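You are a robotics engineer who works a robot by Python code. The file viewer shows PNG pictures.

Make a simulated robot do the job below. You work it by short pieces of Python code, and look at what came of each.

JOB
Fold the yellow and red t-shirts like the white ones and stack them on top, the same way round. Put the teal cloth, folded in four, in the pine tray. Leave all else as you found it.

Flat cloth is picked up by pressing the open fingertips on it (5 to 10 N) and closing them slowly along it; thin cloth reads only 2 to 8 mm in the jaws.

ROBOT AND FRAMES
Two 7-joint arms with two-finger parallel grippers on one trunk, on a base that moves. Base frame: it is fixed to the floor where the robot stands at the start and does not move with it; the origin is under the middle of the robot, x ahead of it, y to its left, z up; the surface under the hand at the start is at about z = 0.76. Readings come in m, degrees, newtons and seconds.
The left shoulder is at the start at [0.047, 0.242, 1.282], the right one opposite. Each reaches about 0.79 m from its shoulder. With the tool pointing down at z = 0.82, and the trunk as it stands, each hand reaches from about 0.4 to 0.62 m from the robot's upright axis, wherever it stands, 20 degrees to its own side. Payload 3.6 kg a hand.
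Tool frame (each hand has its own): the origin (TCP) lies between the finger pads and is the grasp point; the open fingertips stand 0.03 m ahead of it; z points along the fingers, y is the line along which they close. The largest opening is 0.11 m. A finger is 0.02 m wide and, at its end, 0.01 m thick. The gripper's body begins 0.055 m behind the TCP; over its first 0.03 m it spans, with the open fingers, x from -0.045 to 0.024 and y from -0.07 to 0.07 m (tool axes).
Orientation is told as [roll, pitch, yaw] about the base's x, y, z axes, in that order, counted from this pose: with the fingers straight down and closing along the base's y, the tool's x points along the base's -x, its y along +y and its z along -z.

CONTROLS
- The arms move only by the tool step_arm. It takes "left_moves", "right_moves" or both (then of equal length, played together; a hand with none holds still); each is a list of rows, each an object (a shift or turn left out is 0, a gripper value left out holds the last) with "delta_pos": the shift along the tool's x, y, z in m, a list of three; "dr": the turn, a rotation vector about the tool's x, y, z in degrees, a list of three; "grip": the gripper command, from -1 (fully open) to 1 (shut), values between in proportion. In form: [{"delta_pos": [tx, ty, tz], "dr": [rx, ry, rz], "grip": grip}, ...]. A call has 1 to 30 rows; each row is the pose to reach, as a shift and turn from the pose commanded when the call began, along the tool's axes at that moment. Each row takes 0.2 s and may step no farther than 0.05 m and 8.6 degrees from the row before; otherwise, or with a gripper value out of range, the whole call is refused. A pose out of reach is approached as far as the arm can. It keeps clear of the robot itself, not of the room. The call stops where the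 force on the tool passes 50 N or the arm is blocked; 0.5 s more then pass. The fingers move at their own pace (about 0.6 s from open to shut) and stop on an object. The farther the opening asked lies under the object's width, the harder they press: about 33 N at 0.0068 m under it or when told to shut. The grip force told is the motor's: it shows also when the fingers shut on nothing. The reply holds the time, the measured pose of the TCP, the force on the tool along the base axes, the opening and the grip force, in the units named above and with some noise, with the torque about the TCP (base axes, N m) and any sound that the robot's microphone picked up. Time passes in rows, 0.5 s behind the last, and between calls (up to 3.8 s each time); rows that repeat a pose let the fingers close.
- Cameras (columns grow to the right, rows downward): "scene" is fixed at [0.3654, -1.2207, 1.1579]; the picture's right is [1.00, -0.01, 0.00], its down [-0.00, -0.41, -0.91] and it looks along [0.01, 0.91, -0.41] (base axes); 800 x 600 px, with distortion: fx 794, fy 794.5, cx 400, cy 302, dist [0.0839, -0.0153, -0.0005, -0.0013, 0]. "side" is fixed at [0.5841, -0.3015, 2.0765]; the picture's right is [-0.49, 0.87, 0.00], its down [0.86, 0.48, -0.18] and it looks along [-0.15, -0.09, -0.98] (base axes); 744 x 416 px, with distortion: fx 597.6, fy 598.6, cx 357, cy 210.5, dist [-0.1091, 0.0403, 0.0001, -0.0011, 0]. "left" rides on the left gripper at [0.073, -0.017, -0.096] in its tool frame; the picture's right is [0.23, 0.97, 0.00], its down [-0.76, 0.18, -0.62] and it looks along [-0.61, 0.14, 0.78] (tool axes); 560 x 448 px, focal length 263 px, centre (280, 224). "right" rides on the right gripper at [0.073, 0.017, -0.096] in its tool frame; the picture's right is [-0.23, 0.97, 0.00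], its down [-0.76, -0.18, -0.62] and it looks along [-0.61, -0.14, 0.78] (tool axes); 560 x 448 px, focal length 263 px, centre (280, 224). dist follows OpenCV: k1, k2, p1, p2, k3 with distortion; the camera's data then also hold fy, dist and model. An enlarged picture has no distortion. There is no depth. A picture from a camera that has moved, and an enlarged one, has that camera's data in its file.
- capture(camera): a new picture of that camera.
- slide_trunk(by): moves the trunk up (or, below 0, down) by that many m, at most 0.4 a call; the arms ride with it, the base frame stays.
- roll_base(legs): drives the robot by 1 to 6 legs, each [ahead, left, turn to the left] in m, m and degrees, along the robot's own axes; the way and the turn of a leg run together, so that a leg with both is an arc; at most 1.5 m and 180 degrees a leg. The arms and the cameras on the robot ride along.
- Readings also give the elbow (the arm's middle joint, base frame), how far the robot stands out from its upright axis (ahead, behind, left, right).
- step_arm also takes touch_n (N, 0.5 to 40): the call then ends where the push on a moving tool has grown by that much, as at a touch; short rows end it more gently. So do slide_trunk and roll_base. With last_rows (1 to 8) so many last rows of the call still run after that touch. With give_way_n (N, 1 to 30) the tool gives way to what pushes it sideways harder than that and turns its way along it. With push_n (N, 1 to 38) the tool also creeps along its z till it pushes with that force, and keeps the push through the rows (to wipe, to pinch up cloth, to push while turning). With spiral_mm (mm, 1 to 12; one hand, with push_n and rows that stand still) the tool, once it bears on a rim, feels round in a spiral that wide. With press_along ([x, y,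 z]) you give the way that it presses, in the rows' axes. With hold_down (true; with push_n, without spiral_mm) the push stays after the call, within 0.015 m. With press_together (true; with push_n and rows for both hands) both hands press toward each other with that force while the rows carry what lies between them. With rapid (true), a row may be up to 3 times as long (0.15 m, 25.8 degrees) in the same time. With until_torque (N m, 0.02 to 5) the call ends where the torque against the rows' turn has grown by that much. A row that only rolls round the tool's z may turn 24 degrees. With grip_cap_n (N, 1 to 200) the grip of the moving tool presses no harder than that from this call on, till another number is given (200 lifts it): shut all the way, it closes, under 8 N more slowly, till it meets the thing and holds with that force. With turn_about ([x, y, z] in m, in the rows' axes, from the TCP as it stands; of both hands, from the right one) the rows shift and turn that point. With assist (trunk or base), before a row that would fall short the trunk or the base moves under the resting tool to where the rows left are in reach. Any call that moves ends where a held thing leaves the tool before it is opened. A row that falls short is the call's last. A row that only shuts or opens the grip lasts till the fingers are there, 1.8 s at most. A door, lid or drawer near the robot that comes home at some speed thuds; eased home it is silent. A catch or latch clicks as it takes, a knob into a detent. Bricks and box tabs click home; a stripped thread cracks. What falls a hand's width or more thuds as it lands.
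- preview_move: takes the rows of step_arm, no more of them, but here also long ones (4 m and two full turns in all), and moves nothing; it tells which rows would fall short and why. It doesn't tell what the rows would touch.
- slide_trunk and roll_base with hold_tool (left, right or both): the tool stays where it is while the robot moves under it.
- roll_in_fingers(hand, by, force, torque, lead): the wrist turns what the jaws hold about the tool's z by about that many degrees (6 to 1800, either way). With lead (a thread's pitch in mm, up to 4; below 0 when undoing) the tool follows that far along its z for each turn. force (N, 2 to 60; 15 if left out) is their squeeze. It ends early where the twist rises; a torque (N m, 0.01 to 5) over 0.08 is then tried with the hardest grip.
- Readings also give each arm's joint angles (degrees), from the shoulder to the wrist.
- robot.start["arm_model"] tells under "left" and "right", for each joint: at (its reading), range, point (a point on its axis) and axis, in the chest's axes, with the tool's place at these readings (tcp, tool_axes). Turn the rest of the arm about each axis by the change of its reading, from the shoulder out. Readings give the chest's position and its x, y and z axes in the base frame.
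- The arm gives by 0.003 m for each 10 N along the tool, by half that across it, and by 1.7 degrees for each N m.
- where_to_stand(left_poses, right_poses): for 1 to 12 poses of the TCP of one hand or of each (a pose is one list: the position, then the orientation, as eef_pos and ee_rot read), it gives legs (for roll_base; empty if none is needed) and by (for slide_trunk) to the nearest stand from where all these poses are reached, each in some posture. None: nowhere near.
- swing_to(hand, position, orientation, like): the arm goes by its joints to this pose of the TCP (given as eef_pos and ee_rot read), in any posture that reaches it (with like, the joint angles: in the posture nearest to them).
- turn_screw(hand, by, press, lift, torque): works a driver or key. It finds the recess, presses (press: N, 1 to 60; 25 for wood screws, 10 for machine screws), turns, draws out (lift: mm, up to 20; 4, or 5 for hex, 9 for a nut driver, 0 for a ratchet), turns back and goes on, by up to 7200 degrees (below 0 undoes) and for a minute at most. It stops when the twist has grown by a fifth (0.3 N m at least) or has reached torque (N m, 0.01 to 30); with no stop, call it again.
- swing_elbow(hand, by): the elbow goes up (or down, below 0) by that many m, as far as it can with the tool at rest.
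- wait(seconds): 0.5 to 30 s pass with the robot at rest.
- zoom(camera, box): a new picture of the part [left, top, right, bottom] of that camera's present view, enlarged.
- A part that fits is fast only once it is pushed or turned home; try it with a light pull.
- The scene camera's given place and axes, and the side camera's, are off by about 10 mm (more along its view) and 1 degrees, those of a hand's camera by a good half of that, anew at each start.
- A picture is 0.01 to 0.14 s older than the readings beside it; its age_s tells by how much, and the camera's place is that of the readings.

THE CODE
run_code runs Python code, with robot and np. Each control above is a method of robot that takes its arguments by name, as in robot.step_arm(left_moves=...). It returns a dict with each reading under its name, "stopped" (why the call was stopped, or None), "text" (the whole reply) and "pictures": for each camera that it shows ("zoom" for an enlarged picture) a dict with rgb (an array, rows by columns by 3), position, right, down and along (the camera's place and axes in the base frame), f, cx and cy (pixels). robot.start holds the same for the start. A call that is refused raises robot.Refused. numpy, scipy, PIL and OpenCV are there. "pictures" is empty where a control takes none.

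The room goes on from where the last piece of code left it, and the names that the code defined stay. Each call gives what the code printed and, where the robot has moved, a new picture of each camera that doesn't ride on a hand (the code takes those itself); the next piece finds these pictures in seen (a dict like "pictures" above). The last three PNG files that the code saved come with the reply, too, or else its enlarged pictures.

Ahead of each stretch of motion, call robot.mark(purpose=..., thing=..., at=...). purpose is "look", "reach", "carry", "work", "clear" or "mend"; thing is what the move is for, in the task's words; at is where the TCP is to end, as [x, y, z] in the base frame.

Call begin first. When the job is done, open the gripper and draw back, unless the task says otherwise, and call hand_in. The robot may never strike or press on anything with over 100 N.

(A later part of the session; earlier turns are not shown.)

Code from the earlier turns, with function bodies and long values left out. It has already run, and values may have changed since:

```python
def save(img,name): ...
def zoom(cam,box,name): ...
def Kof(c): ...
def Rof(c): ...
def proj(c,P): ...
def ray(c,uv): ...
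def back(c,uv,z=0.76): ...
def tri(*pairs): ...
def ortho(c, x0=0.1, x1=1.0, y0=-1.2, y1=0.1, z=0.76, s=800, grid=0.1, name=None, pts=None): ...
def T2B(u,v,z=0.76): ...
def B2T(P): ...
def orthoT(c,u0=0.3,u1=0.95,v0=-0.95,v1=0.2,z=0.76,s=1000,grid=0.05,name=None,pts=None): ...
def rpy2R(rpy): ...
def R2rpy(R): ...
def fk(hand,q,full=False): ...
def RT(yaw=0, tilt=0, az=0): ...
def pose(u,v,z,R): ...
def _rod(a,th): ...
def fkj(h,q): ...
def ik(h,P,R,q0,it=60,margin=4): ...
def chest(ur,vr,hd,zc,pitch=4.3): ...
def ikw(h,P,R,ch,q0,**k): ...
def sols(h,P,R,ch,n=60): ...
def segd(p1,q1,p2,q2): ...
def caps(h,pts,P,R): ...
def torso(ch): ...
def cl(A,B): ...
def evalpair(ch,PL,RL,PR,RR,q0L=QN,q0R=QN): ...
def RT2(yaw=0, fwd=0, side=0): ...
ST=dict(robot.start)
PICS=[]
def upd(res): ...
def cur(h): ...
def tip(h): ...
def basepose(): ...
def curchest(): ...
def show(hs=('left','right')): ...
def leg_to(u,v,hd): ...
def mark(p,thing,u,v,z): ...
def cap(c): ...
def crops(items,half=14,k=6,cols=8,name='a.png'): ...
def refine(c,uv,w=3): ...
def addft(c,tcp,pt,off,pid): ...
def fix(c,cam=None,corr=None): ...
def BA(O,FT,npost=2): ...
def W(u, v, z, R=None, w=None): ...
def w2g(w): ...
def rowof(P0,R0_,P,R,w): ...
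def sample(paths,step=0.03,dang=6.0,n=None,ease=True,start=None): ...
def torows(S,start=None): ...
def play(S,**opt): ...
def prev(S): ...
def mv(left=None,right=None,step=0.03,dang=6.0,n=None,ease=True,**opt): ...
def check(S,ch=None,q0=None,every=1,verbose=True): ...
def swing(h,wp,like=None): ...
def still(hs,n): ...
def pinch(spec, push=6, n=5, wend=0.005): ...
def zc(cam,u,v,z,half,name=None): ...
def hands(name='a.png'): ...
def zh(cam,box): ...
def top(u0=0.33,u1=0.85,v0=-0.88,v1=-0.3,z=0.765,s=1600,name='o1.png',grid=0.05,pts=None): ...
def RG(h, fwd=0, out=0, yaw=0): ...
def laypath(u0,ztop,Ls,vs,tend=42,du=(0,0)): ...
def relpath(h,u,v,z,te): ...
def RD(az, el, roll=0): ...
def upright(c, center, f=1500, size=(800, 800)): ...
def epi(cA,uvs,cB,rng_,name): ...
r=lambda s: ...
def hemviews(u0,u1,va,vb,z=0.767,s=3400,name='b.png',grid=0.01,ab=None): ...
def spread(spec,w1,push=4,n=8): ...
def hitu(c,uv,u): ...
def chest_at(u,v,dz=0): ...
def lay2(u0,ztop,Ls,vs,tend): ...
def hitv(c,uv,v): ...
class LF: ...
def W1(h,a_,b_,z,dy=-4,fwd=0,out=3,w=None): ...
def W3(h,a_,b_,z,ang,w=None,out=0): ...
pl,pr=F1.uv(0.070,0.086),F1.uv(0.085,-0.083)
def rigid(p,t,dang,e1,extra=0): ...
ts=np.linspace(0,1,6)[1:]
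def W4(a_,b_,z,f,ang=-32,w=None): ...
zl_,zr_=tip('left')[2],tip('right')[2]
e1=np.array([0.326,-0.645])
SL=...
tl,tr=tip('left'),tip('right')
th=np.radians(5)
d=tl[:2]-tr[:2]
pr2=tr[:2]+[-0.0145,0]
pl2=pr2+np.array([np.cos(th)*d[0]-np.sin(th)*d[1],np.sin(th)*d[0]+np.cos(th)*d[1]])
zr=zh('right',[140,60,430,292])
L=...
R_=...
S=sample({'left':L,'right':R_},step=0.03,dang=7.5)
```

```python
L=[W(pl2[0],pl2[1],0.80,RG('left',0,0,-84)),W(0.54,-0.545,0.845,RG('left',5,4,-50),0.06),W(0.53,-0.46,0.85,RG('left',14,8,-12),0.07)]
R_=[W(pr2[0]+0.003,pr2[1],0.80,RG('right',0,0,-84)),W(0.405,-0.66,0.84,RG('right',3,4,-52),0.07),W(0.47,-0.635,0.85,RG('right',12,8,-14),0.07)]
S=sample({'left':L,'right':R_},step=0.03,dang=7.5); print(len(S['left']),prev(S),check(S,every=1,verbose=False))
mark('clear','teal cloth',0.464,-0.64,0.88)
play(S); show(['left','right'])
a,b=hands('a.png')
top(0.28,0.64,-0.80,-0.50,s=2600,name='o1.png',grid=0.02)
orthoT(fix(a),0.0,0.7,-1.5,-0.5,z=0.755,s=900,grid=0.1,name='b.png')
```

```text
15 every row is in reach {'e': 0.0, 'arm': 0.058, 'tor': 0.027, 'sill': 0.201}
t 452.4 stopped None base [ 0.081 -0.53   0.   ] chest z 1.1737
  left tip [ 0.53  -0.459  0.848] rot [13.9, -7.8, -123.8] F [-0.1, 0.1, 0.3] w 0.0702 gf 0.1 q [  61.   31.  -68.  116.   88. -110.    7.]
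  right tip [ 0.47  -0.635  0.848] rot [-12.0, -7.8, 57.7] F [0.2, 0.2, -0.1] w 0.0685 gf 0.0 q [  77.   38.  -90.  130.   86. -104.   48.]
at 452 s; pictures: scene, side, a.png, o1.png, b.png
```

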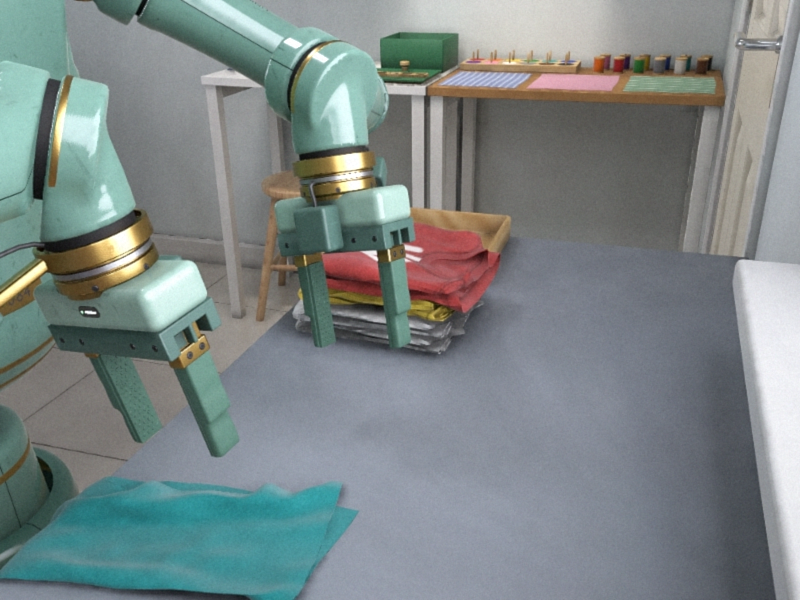

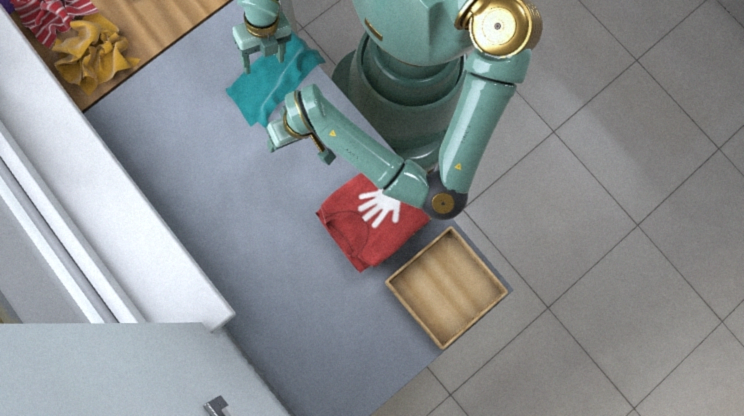

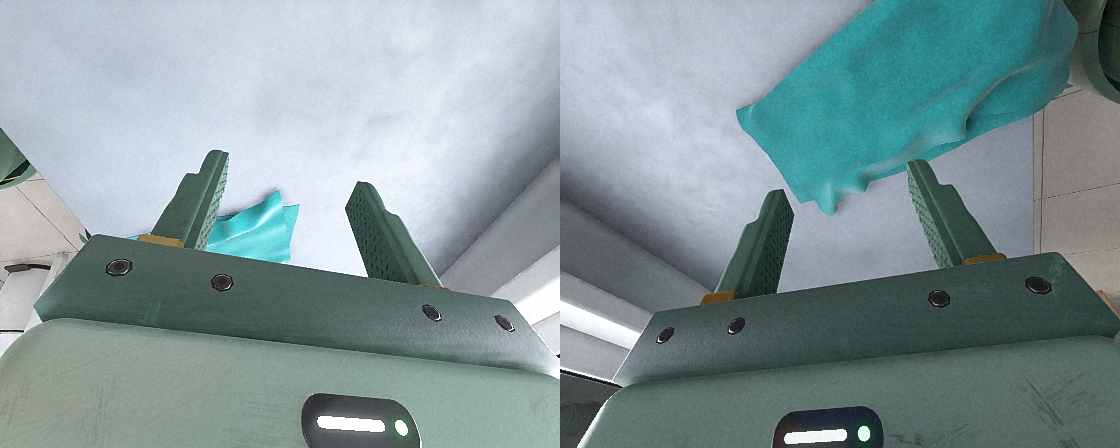

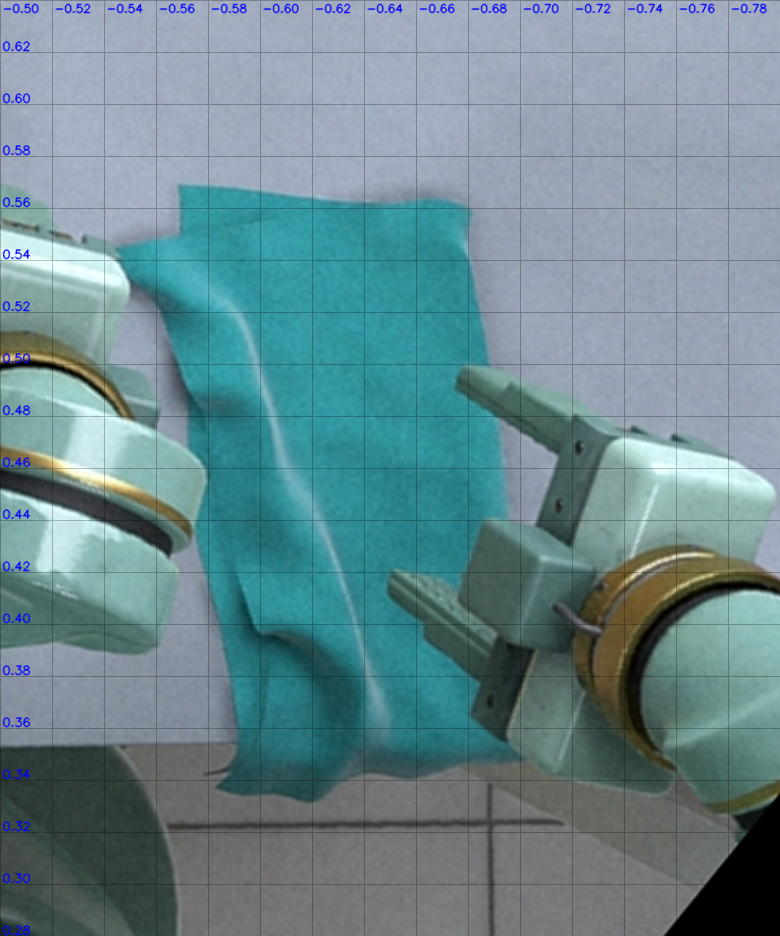

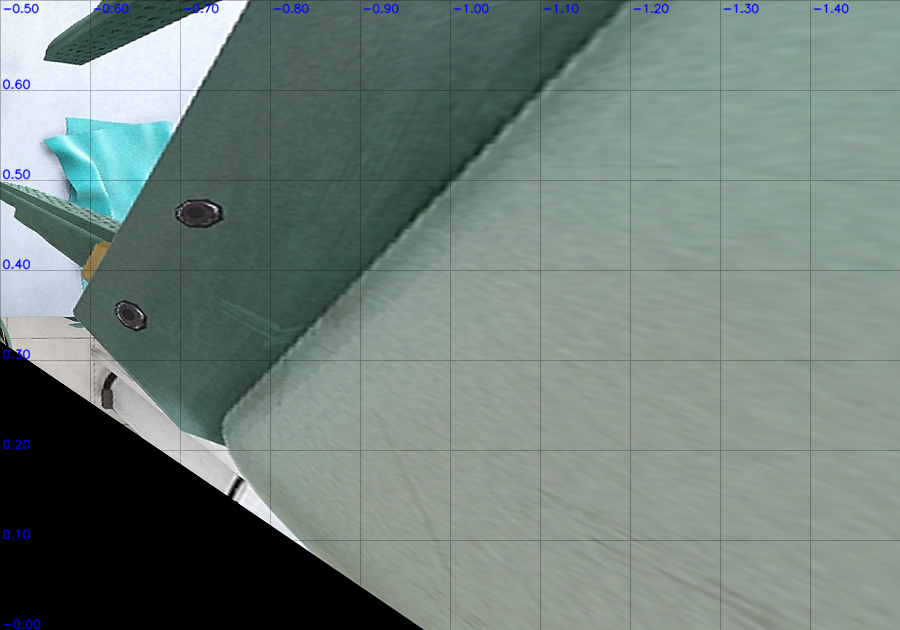

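```python
def camat(c,h,wp):
    P0,R0_=cur(h); P1,R1,_=wp; T=R1@R0_.T; o=dict(c)
    o['position']=P1+T@(np.asarray(c['position'])-P0)
    for k in('right','down','along'): o[k]=T@np.asarray(c[k])
    return o
c312=camat(fix(a),'left',W(0.459,-0.61,0.914,RG('left',-8,8)))
for p in ((130,205),(235,228),(133,238),(205,200)):
    print(p,np.round(B2T(back(c312,p,0.755)),3))
print([k for k in ST if 'stand' in k or 'out' in k],[ST[k] for k in ST if 'stand' in k or 'out' in k])
print(list(PICS)[:40] if isinstance(PICS,dict) else len(PICS))
```

```text
(130, 205) [ 0.231 -0.859  0.755]
(235, 228) [ 0.405 -0.841  0.755]
(133, 238) [ 0.221 -0.948  0.755]
(205, 200) [ 0.355 -0.8    0.755]
['stands out', "left joints allow a turn about the tool's z of", "right joints allow a turn about the tool's z of"] [[0.49, 0.29, 0.45, 0.47], [180.0, -160.0], [120.0, -220.0]]
161
at 452 s; pictures: none, as the robot has not moved
```

```python
mark('reach','teal cloth',0.32,-0.695,0.768)
upd(robot.roll_base(legs=[leg_to(-0.15,-0.635,0)])); show(['left','right'])
L=[W(0.268,-0.57,0.81,RG('left',48,9,-5)),W(0.275,-0.594,0.752,RG('left',82,10),0.07)]
R_=[W(0.25,-0.722,0.81,RG('right',48,9,-5)),W(0.275,-0.703,0.752,RG('right',82,10),0.07)]
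S=sample({'left':L,'right':R_},step=0.03,dang=7.5)
print(len(S['left']),prev(S)); print(check(S,every=2))
for P,R,w in S['right'][::2]: print(np.round(B2T(P+R@np.array([0.073,0.017,-0.10])),3))
```

```text
t 454.6 stopped None base [-0.154 -0.634  0.   ] chest z 1.1736
  left tip [ 0.295 -0.565  0.849] rot [13.9, -7.8, -124.0] F [-0.4, 0.2, -0.1] w 0.0702 gf 0.1 q [  61.   31.  -68.  116.   88. -110.    7.]
  right tip [ 0.234 -0.741  0.849] rot [-12.0, -7.8, 57.5] F [0.0, 0.1, 0.1] w 0.0685 gf 0.0 q [  77.   38.  -90.  130.   87. -104.   48.]
13 every row is in reach
0 eL 0.000 eR 0.000 arm 0.119 tor 0.089 sill 0.500 [  61.   31.  -68.  117.   86. -109.    7.] [  76.   38.  -90.  131.   85. -105.   49.]
2 eL 0.000 eR 0.000 arm 0.111 tor 0.068 sill 0.529 [  54.   34.  -69.  125.   69. -106.   10.] [  73.   37.  -95.  134.   71. -109.   52.]
4 eL 0.000 eR 0.000 arm 0.101 tor 0.041 sill 0.555 [  46.   35.  -74.  130.   43. -101.   13.] [  68.   34. -101.  134.   51. -113.   55.]
6 eL 0.000 eR 0.000 arm 0.092 tor 0.022 sill 0.562 [ 39.  36. -80. 128.  16. -93.  16.] [  64.   32. -109.  130.   30. -114.   56.]
8 eL 0.000 eR 0.000 arm 0.079 tor 0.018 sill 0.565 [ 34.  33. -87. 119. -11. -87.  24.] [  60.   28. -117.  121.   10. -114.   61.]
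10 eL 0.000 eR 0.000 arm 0.062 tor 0.041 sill 0.566 [ 30.  28. -90. 104. -33. -86.  36.] [  56.   24. -123.  106.   -5. -114.   67.]
12 eL 0.000 eR 0.000 arm 0.054 tor 0.056 sill 0.565 [ 29.  25. -91.  97. -41. -87.  42.] [  54.   21. -124.   99.  -10. -115.   71.]
12 eL 0.000 eR 0.000 arm 0.054 tor 0.056 sill 0.565 [ 29.  25. -91.  97. -41. -87.  42.] [  54.   21. -124.   99.  -10. -115.   71.]
{'e': 0.0, 'arm': 0.054, 'tor': 0.018, 'sill': 0.5}
[ 0.171 -0.818  0.959]
[ 0.159 -0.813  0.94 ]
[ 0.149 -0.809  0.908]
[ 0.143 -0.805  0.869]
[ 0.144 -0.802  0.822]
[ 0.153 -0.799  0.772]
[ 0.158 -0.797  0.751]
at 455 s; pictures: scene, side
```

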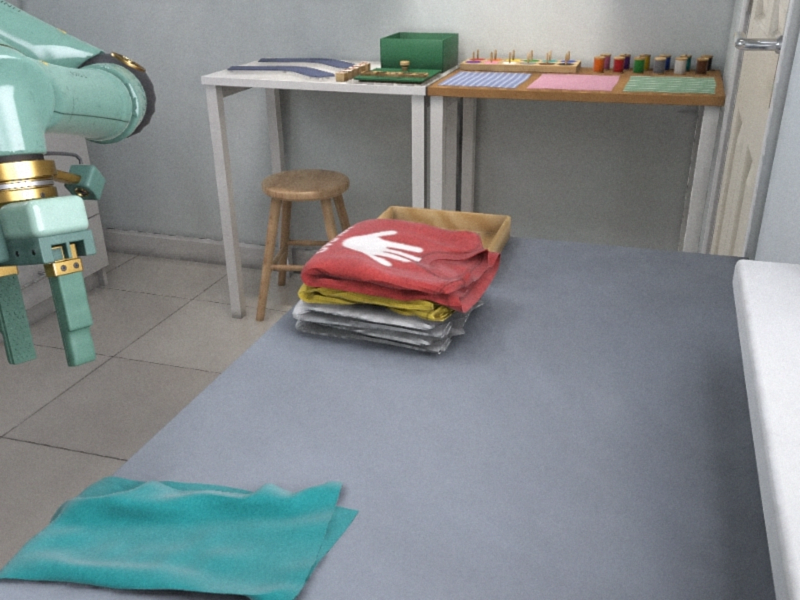

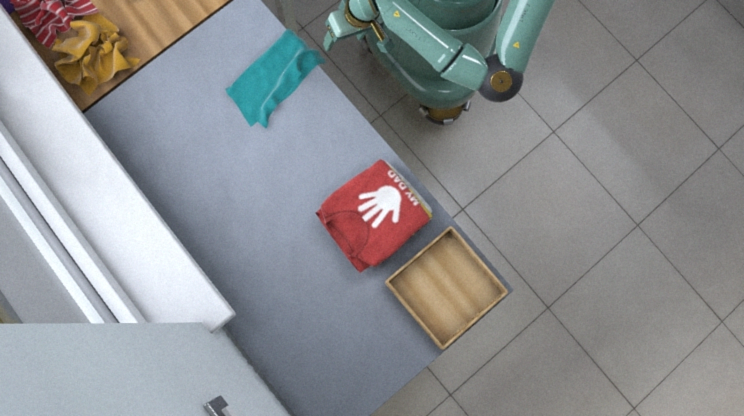

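```python
L=[W(0.278,-0.57,0.812,RG('left',48,9,-5)),W(0.285,-0.596,0.752,RG('left',82,10),0.07)]
R_=[W(0.262,-0.722,0.812,RG('right',48,9,-5)),W(0.285,-0.701,0.752,RG('right',82,10),0.07)]
S=sample({'left':L,'right':R_},step=0.03,dang=7.5)
play(S); show(['left','right'])
a,b=hands('a.png')
zl=zh('left',[170,70,400,254]); zr=zh('right',[160,70,390,254])
save(np.hstack([zl['rgb'],zr['rgb']]),'b.png')
top(0.28,0.60,-0.78,-0.52,s=2800,name='o1.png',grid=0.02)
```

```text
t 457.6 stopped None base [-0.153 -0.634  0.1  ] chest z 1.1733
  left tip [ 0.285 -0.596  0.752] rot [82.0, -1.3, -120.4] F [-0.4, 0.2, -0.1] w 0.0702 gf 0.0 q [ 31.  24. -92.  96. -39. -86.  42.]
  right tip [ 0.285 -0.7    0.752] rot [-82.0, -1.4, 79.9] F [-0.2, 0.0, 0.1] w 0.0685 gf 0.1 q [  55.   21. -124.   98.  -10. -113.   70.]
at 458 s; pictures: scene, side, a.png, b.png, o1.png
```

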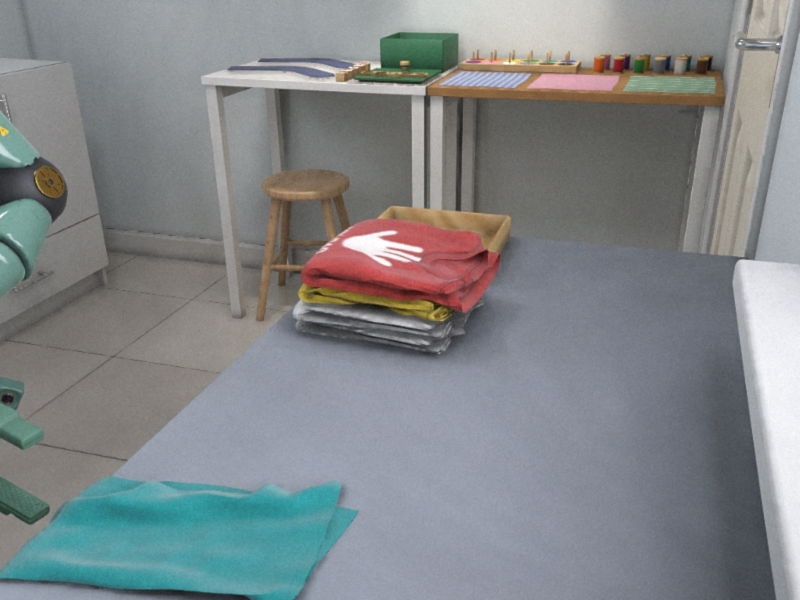

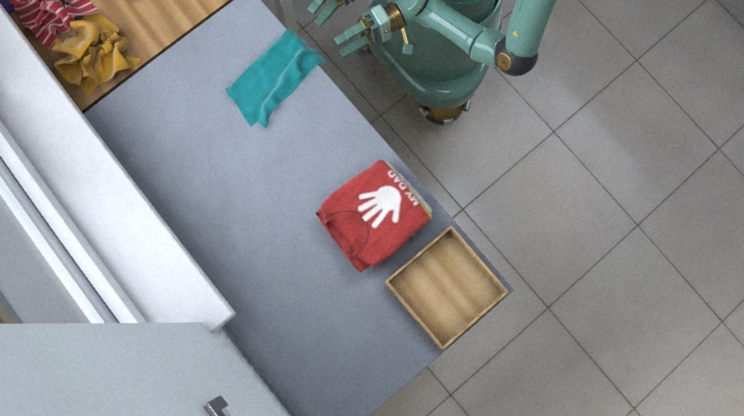

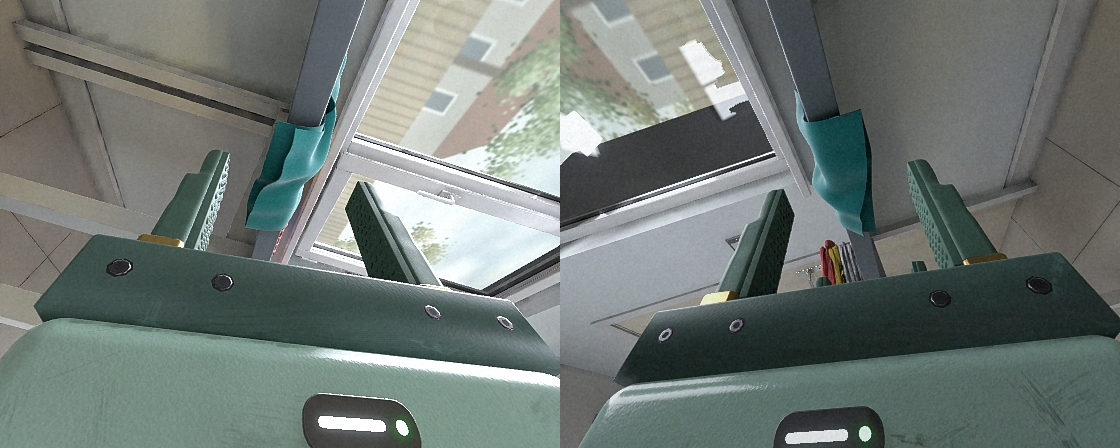

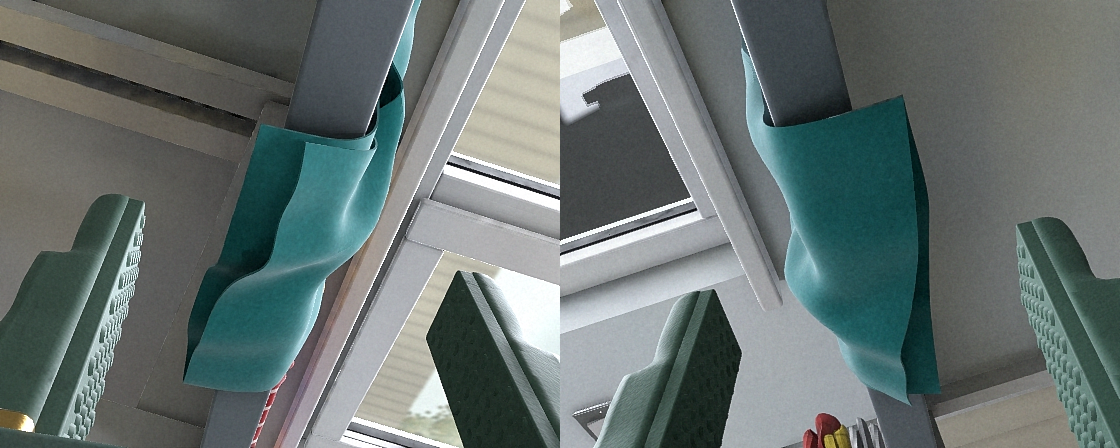

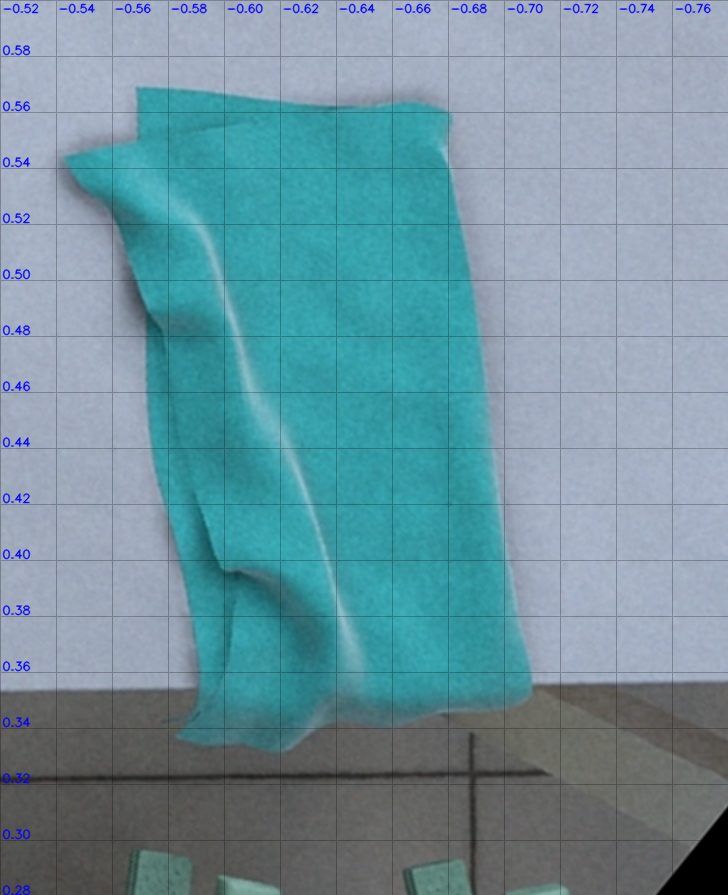

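```python
import inspect
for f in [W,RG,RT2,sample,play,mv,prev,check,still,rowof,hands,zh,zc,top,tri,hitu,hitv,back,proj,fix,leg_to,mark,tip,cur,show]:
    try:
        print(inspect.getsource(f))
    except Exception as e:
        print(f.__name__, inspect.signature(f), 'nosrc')
show(['left','right'])
print(basepose())
hands('h0')
```

```text
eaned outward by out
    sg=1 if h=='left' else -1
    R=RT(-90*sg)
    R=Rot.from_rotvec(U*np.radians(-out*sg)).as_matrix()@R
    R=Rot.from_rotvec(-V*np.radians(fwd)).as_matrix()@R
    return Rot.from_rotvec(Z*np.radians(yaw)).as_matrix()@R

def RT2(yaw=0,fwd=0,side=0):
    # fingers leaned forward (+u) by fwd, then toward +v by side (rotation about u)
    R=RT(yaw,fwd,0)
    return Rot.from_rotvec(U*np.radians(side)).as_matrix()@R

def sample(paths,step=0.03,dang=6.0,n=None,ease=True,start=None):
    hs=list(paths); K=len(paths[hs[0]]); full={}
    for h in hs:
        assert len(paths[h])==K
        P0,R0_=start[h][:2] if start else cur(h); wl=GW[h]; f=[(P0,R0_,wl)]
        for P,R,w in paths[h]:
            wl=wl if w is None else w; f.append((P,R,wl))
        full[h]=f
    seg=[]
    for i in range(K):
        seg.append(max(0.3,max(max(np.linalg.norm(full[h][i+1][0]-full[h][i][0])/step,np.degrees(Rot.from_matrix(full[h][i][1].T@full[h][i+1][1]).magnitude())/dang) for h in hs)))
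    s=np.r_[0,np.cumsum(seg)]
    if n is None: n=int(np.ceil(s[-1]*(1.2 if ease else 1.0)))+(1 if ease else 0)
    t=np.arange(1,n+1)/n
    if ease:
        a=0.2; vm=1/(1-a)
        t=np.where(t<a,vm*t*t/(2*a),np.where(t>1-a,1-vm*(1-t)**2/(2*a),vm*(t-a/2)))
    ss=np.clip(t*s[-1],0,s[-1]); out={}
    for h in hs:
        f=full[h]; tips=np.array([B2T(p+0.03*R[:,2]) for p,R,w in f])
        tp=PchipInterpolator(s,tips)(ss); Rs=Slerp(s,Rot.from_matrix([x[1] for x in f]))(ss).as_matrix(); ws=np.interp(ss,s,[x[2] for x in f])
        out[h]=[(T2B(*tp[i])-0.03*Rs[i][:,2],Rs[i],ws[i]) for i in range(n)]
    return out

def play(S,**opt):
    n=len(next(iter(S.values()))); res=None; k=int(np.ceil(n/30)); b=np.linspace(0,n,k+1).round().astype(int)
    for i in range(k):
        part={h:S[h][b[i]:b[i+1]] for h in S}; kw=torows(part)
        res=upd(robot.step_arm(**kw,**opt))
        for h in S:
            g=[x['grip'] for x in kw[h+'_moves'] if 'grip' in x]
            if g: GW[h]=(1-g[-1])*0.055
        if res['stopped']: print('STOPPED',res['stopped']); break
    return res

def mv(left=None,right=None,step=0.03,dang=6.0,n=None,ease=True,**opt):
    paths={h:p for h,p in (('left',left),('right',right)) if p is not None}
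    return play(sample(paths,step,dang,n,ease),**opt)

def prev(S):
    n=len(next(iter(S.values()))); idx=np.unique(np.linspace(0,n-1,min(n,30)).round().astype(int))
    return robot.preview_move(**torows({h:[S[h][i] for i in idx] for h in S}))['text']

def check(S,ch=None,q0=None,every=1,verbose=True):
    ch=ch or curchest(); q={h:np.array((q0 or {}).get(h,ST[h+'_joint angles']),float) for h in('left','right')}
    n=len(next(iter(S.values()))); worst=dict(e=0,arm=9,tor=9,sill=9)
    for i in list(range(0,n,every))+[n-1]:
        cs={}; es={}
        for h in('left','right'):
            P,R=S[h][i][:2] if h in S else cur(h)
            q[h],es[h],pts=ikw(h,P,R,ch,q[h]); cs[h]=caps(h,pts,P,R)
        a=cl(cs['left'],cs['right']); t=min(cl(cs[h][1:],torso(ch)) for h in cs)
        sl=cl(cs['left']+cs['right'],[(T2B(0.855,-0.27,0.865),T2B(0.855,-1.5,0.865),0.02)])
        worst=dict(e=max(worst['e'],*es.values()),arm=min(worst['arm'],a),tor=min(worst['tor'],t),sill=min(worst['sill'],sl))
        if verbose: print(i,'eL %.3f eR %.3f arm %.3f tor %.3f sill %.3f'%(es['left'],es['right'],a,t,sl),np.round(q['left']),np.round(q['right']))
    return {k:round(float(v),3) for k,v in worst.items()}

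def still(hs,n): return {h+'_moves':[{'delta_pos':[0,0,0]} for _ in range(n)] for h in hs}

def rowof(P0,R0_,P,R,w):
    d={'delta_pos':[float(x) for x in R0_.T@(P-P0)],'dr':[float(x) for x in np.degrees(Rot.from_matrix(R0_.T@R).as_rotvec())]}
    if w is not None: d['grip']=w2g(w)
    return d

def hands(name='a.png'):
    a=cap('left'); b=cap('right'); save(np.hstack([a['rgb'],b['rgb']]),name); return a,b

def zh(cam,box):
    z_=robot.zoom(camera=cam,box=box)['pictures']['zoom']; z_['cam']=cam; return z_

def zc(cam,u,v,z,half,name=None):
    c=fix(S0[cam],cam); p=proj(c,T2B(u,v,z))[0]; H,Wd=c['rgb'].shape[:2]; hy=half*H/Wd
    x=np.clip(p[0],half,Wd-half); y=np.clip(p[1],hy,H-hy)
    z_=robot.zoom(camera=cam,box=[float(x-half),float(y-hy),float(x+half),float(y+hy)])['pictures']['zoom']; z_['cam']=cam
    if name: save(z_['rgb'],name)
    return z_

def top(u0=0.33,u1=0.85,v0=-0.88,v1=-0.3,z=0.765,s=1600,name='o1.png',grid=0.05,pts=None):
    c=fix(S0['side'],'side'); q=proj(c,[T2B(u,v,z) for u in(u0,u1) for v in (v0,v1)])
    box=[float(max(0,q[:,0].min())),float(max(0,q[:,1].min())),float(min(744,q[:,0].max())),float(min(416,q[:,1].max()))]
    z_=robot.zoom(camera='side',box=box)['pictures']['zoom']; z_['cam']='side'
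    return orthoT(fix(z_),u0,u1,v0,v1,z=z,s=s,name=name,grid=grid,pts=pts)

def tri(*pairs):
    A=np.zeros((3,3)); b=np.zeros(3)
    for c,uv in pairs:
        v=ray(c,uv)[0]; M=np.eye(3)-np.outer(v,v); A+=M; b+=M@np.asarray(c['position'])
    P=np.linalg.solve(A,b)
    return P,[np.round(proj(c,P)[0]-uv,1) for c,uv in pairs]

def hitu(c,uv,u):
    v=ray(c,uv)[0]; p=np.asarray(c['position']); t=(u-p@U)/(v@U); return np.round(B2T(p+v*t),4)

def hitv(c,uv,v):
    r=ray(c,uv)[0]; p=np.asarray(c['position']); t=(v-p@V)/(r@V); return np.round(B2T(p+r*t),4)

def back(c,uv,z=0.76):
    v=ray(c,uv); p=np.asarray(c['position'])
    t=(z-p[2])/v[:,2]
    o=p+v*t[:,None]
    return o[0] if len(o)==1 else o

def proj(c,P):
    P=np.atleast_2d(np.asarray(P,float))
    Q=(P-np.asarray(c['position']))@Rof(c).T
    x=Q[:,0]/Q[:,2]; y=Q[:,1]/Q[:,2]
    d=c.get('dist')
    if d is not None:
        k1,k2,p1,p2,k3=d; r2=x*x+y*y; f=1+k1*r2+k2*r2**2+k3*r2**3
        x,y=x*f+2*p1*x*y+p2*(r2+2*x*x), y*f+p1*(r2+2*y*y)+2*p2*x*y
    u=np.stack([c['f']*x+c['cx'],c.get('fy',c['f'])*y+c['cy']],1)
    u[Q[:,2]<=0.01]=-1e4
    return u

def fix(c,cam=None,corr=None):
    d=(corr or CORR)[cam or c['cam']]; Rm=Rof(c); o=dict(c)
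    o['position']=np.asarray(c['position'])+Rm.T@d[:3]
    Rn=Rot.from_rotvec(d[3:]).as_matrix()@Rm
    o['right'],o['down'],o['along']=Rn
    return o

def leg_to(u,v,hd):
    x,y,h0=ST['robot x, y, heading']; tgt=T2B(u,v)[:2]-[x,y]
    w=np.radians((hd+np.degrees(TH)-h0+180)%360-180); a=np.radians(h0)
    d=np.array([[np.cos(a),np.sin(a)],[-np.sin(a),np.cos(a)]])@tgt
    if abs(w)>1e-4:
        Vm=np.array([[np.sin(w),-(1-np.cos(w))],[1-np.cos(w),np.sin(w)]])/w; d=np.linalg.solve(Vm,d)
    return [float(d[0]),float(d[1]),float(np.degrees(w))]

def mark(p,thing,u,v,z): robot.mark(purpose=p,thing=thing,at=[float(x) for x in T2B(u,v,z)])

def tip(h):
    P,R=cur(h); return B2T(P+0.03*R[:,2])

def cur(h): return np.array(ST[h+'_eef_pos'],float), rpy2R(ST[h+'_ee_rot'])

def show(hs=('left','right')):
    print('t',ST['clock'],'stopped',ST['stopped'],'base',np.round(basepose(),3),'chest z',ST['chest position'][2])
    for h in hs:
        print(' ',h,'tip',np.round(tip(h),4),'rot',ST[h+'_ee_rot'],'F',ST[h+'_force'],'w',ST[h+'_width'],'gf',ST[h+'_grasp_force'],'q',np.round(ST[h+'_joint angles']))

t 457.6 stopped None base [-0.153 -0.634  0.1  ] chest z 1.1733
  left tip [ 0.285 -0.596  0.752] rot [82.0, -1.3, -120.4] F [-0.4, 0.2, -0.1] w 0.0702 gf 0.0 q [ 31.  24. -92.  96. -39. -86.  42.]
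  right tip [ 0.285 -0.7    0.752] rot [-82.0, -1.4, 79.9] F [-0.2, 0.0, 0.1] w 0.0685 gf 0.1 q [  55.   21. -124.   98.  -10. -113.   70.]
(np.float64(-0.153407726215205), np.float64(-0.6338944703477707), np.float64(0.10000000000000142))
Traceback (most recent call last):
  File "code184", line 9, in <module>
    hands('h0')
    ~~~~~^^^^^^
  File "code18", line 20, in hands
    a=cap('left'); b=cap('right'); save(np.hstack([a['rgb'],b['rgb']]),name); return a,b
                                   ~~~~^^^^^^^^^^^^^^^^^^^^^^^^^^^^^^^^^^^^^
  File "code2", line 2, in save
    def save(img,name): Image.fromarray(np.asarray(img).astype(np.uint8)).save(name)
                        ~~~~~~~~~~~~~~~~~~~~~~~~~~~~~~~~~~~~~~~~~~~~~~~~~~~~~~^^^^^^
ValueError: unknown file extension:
at 458 s; pictures: none, as the robot has not moved
```

```python
a,b=hands('h0.png')
top(0.25,0.65,-0.85,-0.45,z=0.765,s=2000,name='o1.png')
zs=zc('scene',0.42,-0.65,0.76,130,'s1.png')
```

```text
at 458 s; pictures: h0.png, o1.png, s1.png
```

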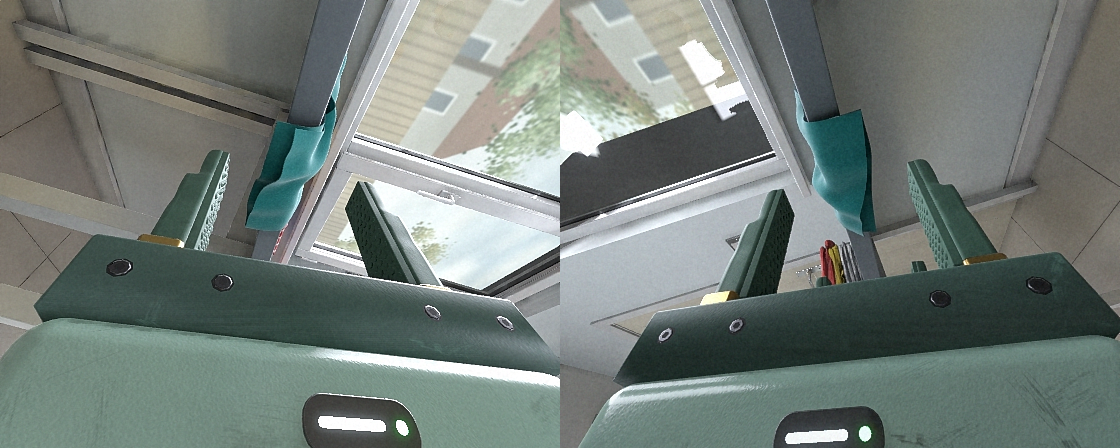

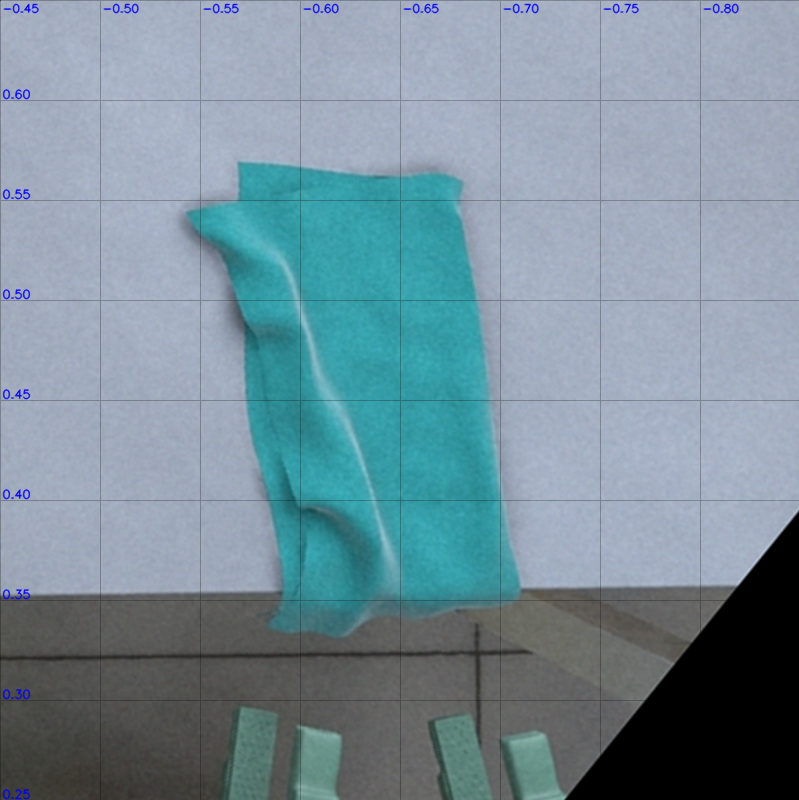

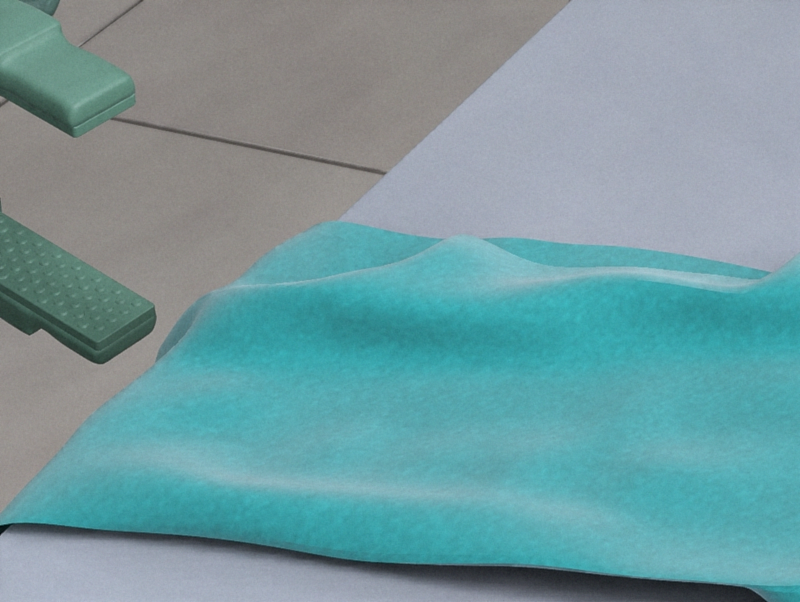

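```python
zl=zh('left',[210,90,390,250]); zr=zh('right',[190,80,370,240])
save(zl['rgb'],'a.png'); save(zr['rgb'],'b.png')
print(zl['rgb'].shape,zr['rgb'].shape)
```

```text
(448, 560, 3) (448, 560, 3)
at 458 s; pictures: a.png, b.png
```

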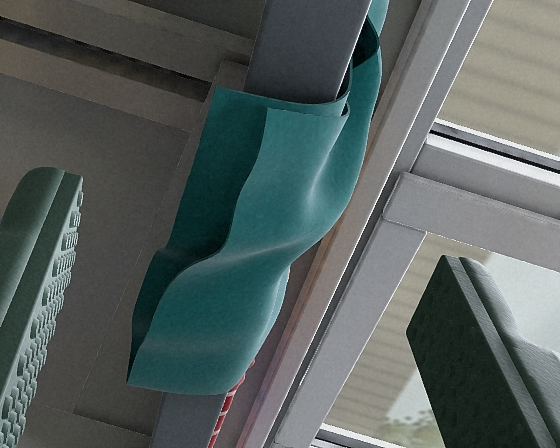

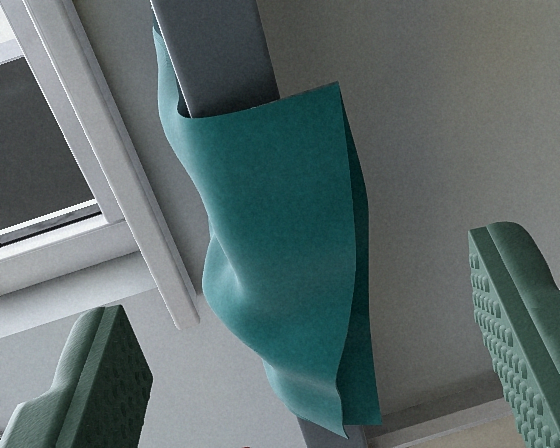

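```python
L=fix(zl); R_=fix(zr)
for nm,pl,pr in [('bottom open',(217,86),(382,424)),('top open',(267,108),(348,439)),('fold',(127,385),(339,82))]:
    P,e=tri((L,np.array(pl,float)),(R_,np.array(pr,float))); print(nm,np.round(B2T(P),4),e)
# slab face: intersect with u=0.356
for p in [(245,90),(268,0),(368,0),(337,97),(160,400),(226,397)]: print('L',p,hitu(L,p,0.356))
for p in [(190,115),(155,0),(258,0),(280,97),(300,425),(363,440)]: print('R',p,hitu(R_,p,0.356))
print(B2T(L['position']),B2T(R_['position']))
print(ST['text'])
```

```text
bottom open [ 0.339 -0.591  0.733] [array([-4.4, -1. ]), array([-3. ,  0.7])]
top open [ 0.337 -0.591  0.746] [array([-3.9, -1.1]), array([-2.6,  0.8])]
fold [ 0.344 -0.715  0.726] [array([-0.5, -0.1]), array([-0.8,  0.2])]
L (245, 90) [ 0.356 -0.598  0.74 ]
L (268, 0) [ 0.356 -0.575  0.74 ]
L (368, 0) [ 0.356 -0.568  0.762]
L (337, 97) [ 0.356 -0.592  0.763]
L (160, 400) [ 0.356 -0.732  0.738]
L (226, 397) [ 0.356 -0.719  0.763]
R (190, 115) [ 0.356 -0.713  0.763]
R (155, 0) [ 0.356 -0.741  0.762]
R (258, 0) [ 0.356 -0.734  0.739]
R (280, 97) [ 0.356 -0.71   0.739]
R (300, 425) [ 0.356 -0.583  0.76 ]
R (363, 440) [ 0.356 -0.563  0.738]
[ 0.169 -0.504  0.747] [ 0.172 -0.8    0.754]
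clock: 457.6
left_eef_pos: [0.0352, -0.6429, 0.7565]
left_ee_rot: [82.0, -1.3, -120.4]
left_force: [-0.4, 0.2, -0.1]
left_ft_torque: [-0.06, -0.01, 0.1]
left_width: 0.0702
left_grasp_force: 0.0
left_joint angles: [31.1, 24.3, -91.6, 96.2, -39.3, -86.5, 42.3]
left_elbow: [-0.0691, -0.2859, 0.895]
right_eef_pos: [-0.0044, -0.7506, 0.7559]
right_ee_rot: [-82.0, -1.4, 79.9]
right_force: [-0.2, 0.0, 0.1]
right_ft_torque: [0.05, 0.03, -0.03]
right_width: 0.0685
right_grasp_force: 0.1
right_joint angles: [55.2, 21.2, -123.8, 98.3, -10.1, -112.8, 69.7]
right_elbow: [-0.216, -0.9521, 0.9511]
left joints allow a turn about the tool's z of: [270.0, -150.0]
right joints allow a turn about the tool's z of: [150.0, -270.0]
trunk travel left (down, up): [-0.287, 0.476]
robot x, y, heading: [-0.3638, -0.5413, -20.2]
stands out: [0.44, 0.32, 0.4, 0.4]
chest position: [-0.3097, -0.5636, 1.1733]
chest axes: [[0.9255, -0.3433, -0.16], [0.3477, 0.9376, -0.0001], [0.1501, -0.0556, 0.9871]]
at 458 s; pictures: none, as the robot has not moved
```

```python
for h in('left','right'):
    print(h,[np.round(j['range']) for j in robot.start['arm_model'][h]['joints']] if 'joints' in robot.start['arm_model'][h] else robot.start['arm_model'][h].keys())
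def WL(h,ul,v,zl_,fwd,w,yaw=0,out=10):
    # waypoint by the lower pad's tip
    R=RG(h,fwd,out,yaw); y=R[:,1]; y=y if y[2]>0 else -y
    P=T2B(ul,v,zl_)+y*w/2
    return (P-0.03*R[:,2],R,w)
for fw in (82,90,96):
    Ls=[WL('left',0.325,-0.602,0.720,fw,0.07,3),WL('left',0.354,-0.603,0.722,fw,0.07,5),WL('left',0.350,-0.603,0.734,fw,0.07,5),WL('left',0.341,-0.603,0.745,fw,0.07,5),WL('left',0.338,-0.603,0.753,fw,0.07,5)]
    Rs=[WL('right',0.325,-0.700,0.714,fw,0.07,3),WL('right',0.359,-0.700,0.715,fw,0.07,5),WL('right',0.355,-0.700,0.728,fw,0.07,5),WL('right',0.340,-0.700,0.741,fw,0.07,5),WL('right',0.333,-0.700,0.752,fw,0.07,5)]
    S=sample({'left':Ls,'right':Rs},step=0.012)
    print(fw,len(S['left']),check(S,every=3,verbose=True)); print(prev(S)[:400])
```

```text
left dict_keys(['at', 'range', 'point', 'axis', 'slides', 'tcp', 'tool_axes'])
right dict_keys(['at', 'range', 'point', 'axis', 'slides', 'tcp', 'tool_axes'])
0 eL 0.000 eR 0.000 arm 0.050 tor 0.062 sill 0.553 [ 31.  24. -91.  96. -39. -86.  42.] [  56.   21. -124.   98.  -10. -112.   70.]
3 eL 0.000 eR 0.000 arm 0.045 tor 0.076 sill 0.526 [ 33.  21. -90.  92. -37. -85.  42.] [  59.   20. -126.   95.  -11. -107.   71.]
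6 eL 0.000 eR 0.000 arm 0.043 tor 0.093 sill 0.490 [ 36.  19. -88.  87. -35. -83.  42.] [  64.   19. -128.   90.  -12.  -99.   72.]
9 eL 0.000 eR 0.000 arm 0.042 tor 0.090 sill 0.481 [ 36.  19. -86.  90. -33. -85.  39.] [  67.   21. -128.   94.  -11.  -98.   70.]
12 eL 0.000 eR 0.000 arm 0.042 tor 0.078 sill 0.492 [ 35.  20. -86.  95. -32. -87.  37.] [  67.   23. -127.  101.  -10. -103.   68.]
13 eL 0.000 eR 0.000 arm 0.042 tor 0.077 sill 0.493 [ 35.  20. -86.  95. -31. -87.  36.] [  67.   23. -127.  101.  -10. -103.   68.]
82 14 {'e': 0.0, 'arm': 0.042, 'tor': 0.062, 'sill': 0.481}
every row is in reach
0 eL 0.000 eR 0.000 arm 0.050 tor 0.063 sill 0.553 [ 31.  24. -92.  95. -40. -86.  43.] [  55.   21. -124.   98.  -10. -113.   70.]
3 eL 0.000 eR 0.000 arm 0.045 tor 0.082 sill 0.527 [ 32.  20. -90.  87. -44. -87.  47.] [  57.   19. -126.   90.  -15. -110.   74.]
6 eL 0.000 eR 0.000 arm 0.043 tor 0.097 sill 0.493 [ 35.  16. -89.  80. -44. -86.  49.] [  60.   17. -128.   83.  -17. -105.   77.]
9 eL 0.000 eR 0.000 arm 0.042 tor 0.093 sill 0.487 [ 35.  17. -88.  84. -43. -87.  46.] [  62.   19. -128.   88.  -17. -105.   75.]
12 eL 0.000 eR 0.000 arm 0.042 tor 0.083 sill 0.497 [ 34.  19. -88.  89. -41. -89.  44.] [  63.   21. -127.   95.  -16. -108.   72.]
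13 eL 0.000 eR 0.000 arm 0.042 tor 0.082 sill 0.498 [ 34.  19. -87.  89. -41. -89.  43.] [  63.   21. -127.   95.  -16. -108.   72.]
90 14 {'e': 0.0, 'arm': 0.042, 'tor': 0.063, 'sill': 0.487}
every row is in reach
0 eL 0.000 eR 0.000 arm 0.050 tor 0.063 sill 0.553 [ 31.  24. -92.  95. -40. -87.  43.] [  55.   21. -124.   97.  -11. -113.   70.]
3 eL 0.000 eR 0.000 arm 0.044 tor 0.089 sill 0.526 [ 32.  17. -91.  81. -50. -90.  53.] [  54.   17. -126.   84.  -19. -113.   77.]
6 eL 0.000 eR 0.000 arm 0.042 tor 0.100 sill 0.490 [ 34.  13. -89.  73. -51. -89.  56.] [  57.   15. -128.   76.  -21. -107.   81.]
9 eL 0.000 eR 0.000 arm 0.042 tor 0.093 sill 0.497 [ 33.  16. -88.  80. -49. -91.  51.] [  59.   18. -127.   84.  -21. -110.   78.]
12 eL 0.000 eR 0.000 arm 0.042 tor 0.087 sill 0.501 [ 33.  17. -88.  83. -48. -91.  49.] [  60.   20. -127.   90.  -20. -112.   75.]
12 eL 0.000 eR 0.000 arm 0.042 tor 0.087 sill 0.501 [ 33.  17. -88.  83. -48. -91.  49.] [  60.   20. -127.   90.  -20. -112.   75.]
96 13 {'e': 0.0, 'arm': 0.042, 'tor': 0.063, 'sill': 0.49}
every row is in reach
at 458 s; pictures: scene, side
```

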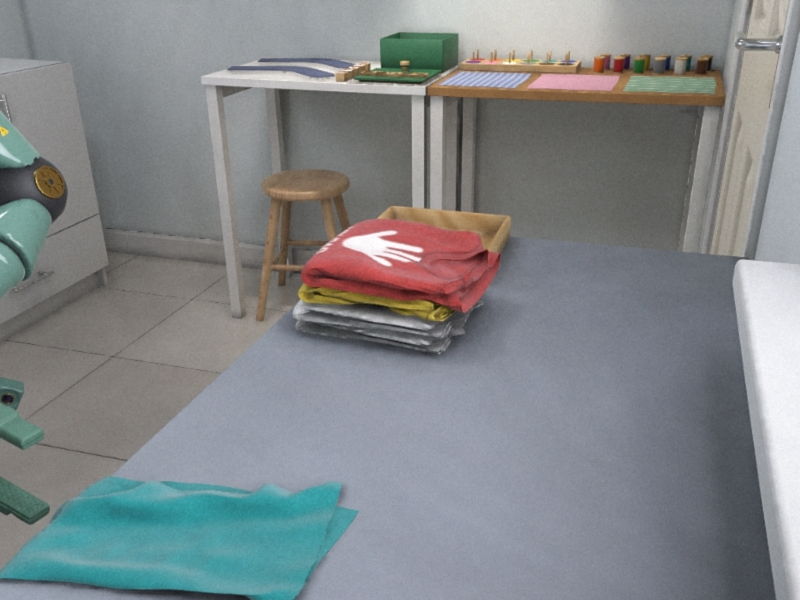

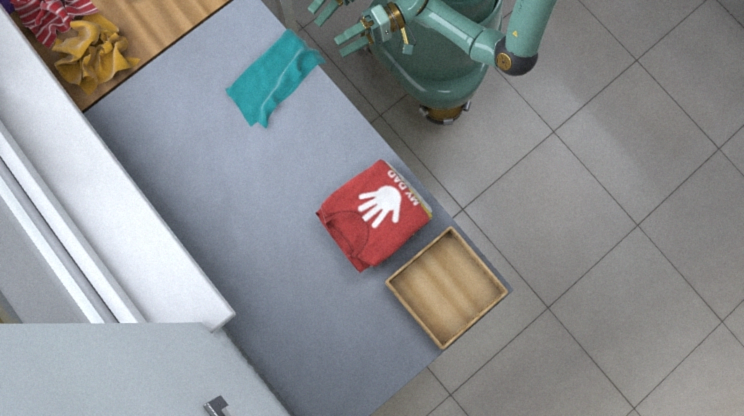

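```python
mark('reach','teal cloth',0.318,-0.65,0.788)
Ls=[WL('left',0.325,-0.602,0.720,89,0.07,3),WL('left',0.354,-0.603,0.722,94,0.07,4),WL('left',0.351,-0.603,0.734,94,0.07,4),WL('left',0.343,-0.603,0.745,94,0.07,4),WL('left',0.342,-0.603,0.753,94,0.07,4)]
Rs=[WL('right',0.325,-0.700,0.714,89,0.07,3),WL('right',0.359,-0.700,0.715,94,0.07,4),WL('right',0.356,-0.700,0.728,94,0.07,4),WL('right',0.341,-0.700,0.741,94,0.07,4),WL('right',0.335,-0.700,0.752,94,0.07,4)]
S=sample({'left':Ls,'right':Rs},step=0.008,dang=3)
print(len(S['left']))
play(S); show()
zl=zh('left',[170,110,390,286]); zr=zh('right',[170,110,390,286])
save(np.hstack([zl['rgb'],zr['rgb']]),'a.png')
zs=zc('scene',0.37,-0.65,0.76,110,'s1.png')
```

```text
19
t 461.6 stopped None base [-0.153 -0.634  0.1  ] chest z 1.1736
  left tip [ 0.34  -0.602  0.787] rot [93.8, 0.5, -116.3] F [0.0, -0.1, 0.5] w 0.0702 gf 0.1 q [ 35.  18. -89.  85. -46. -90.  48.]
  right tip [ 0.332 -0.701  0.787] rot [-93.9, 0.6, 83.2] F [0.0, 0.1, -0.3] w 0.0685 gf 0.2 q [  60.   20. -126.   91.  -18. -112.   74.]
at 462 s; pictures: scene, side, a.png, s1.png
```

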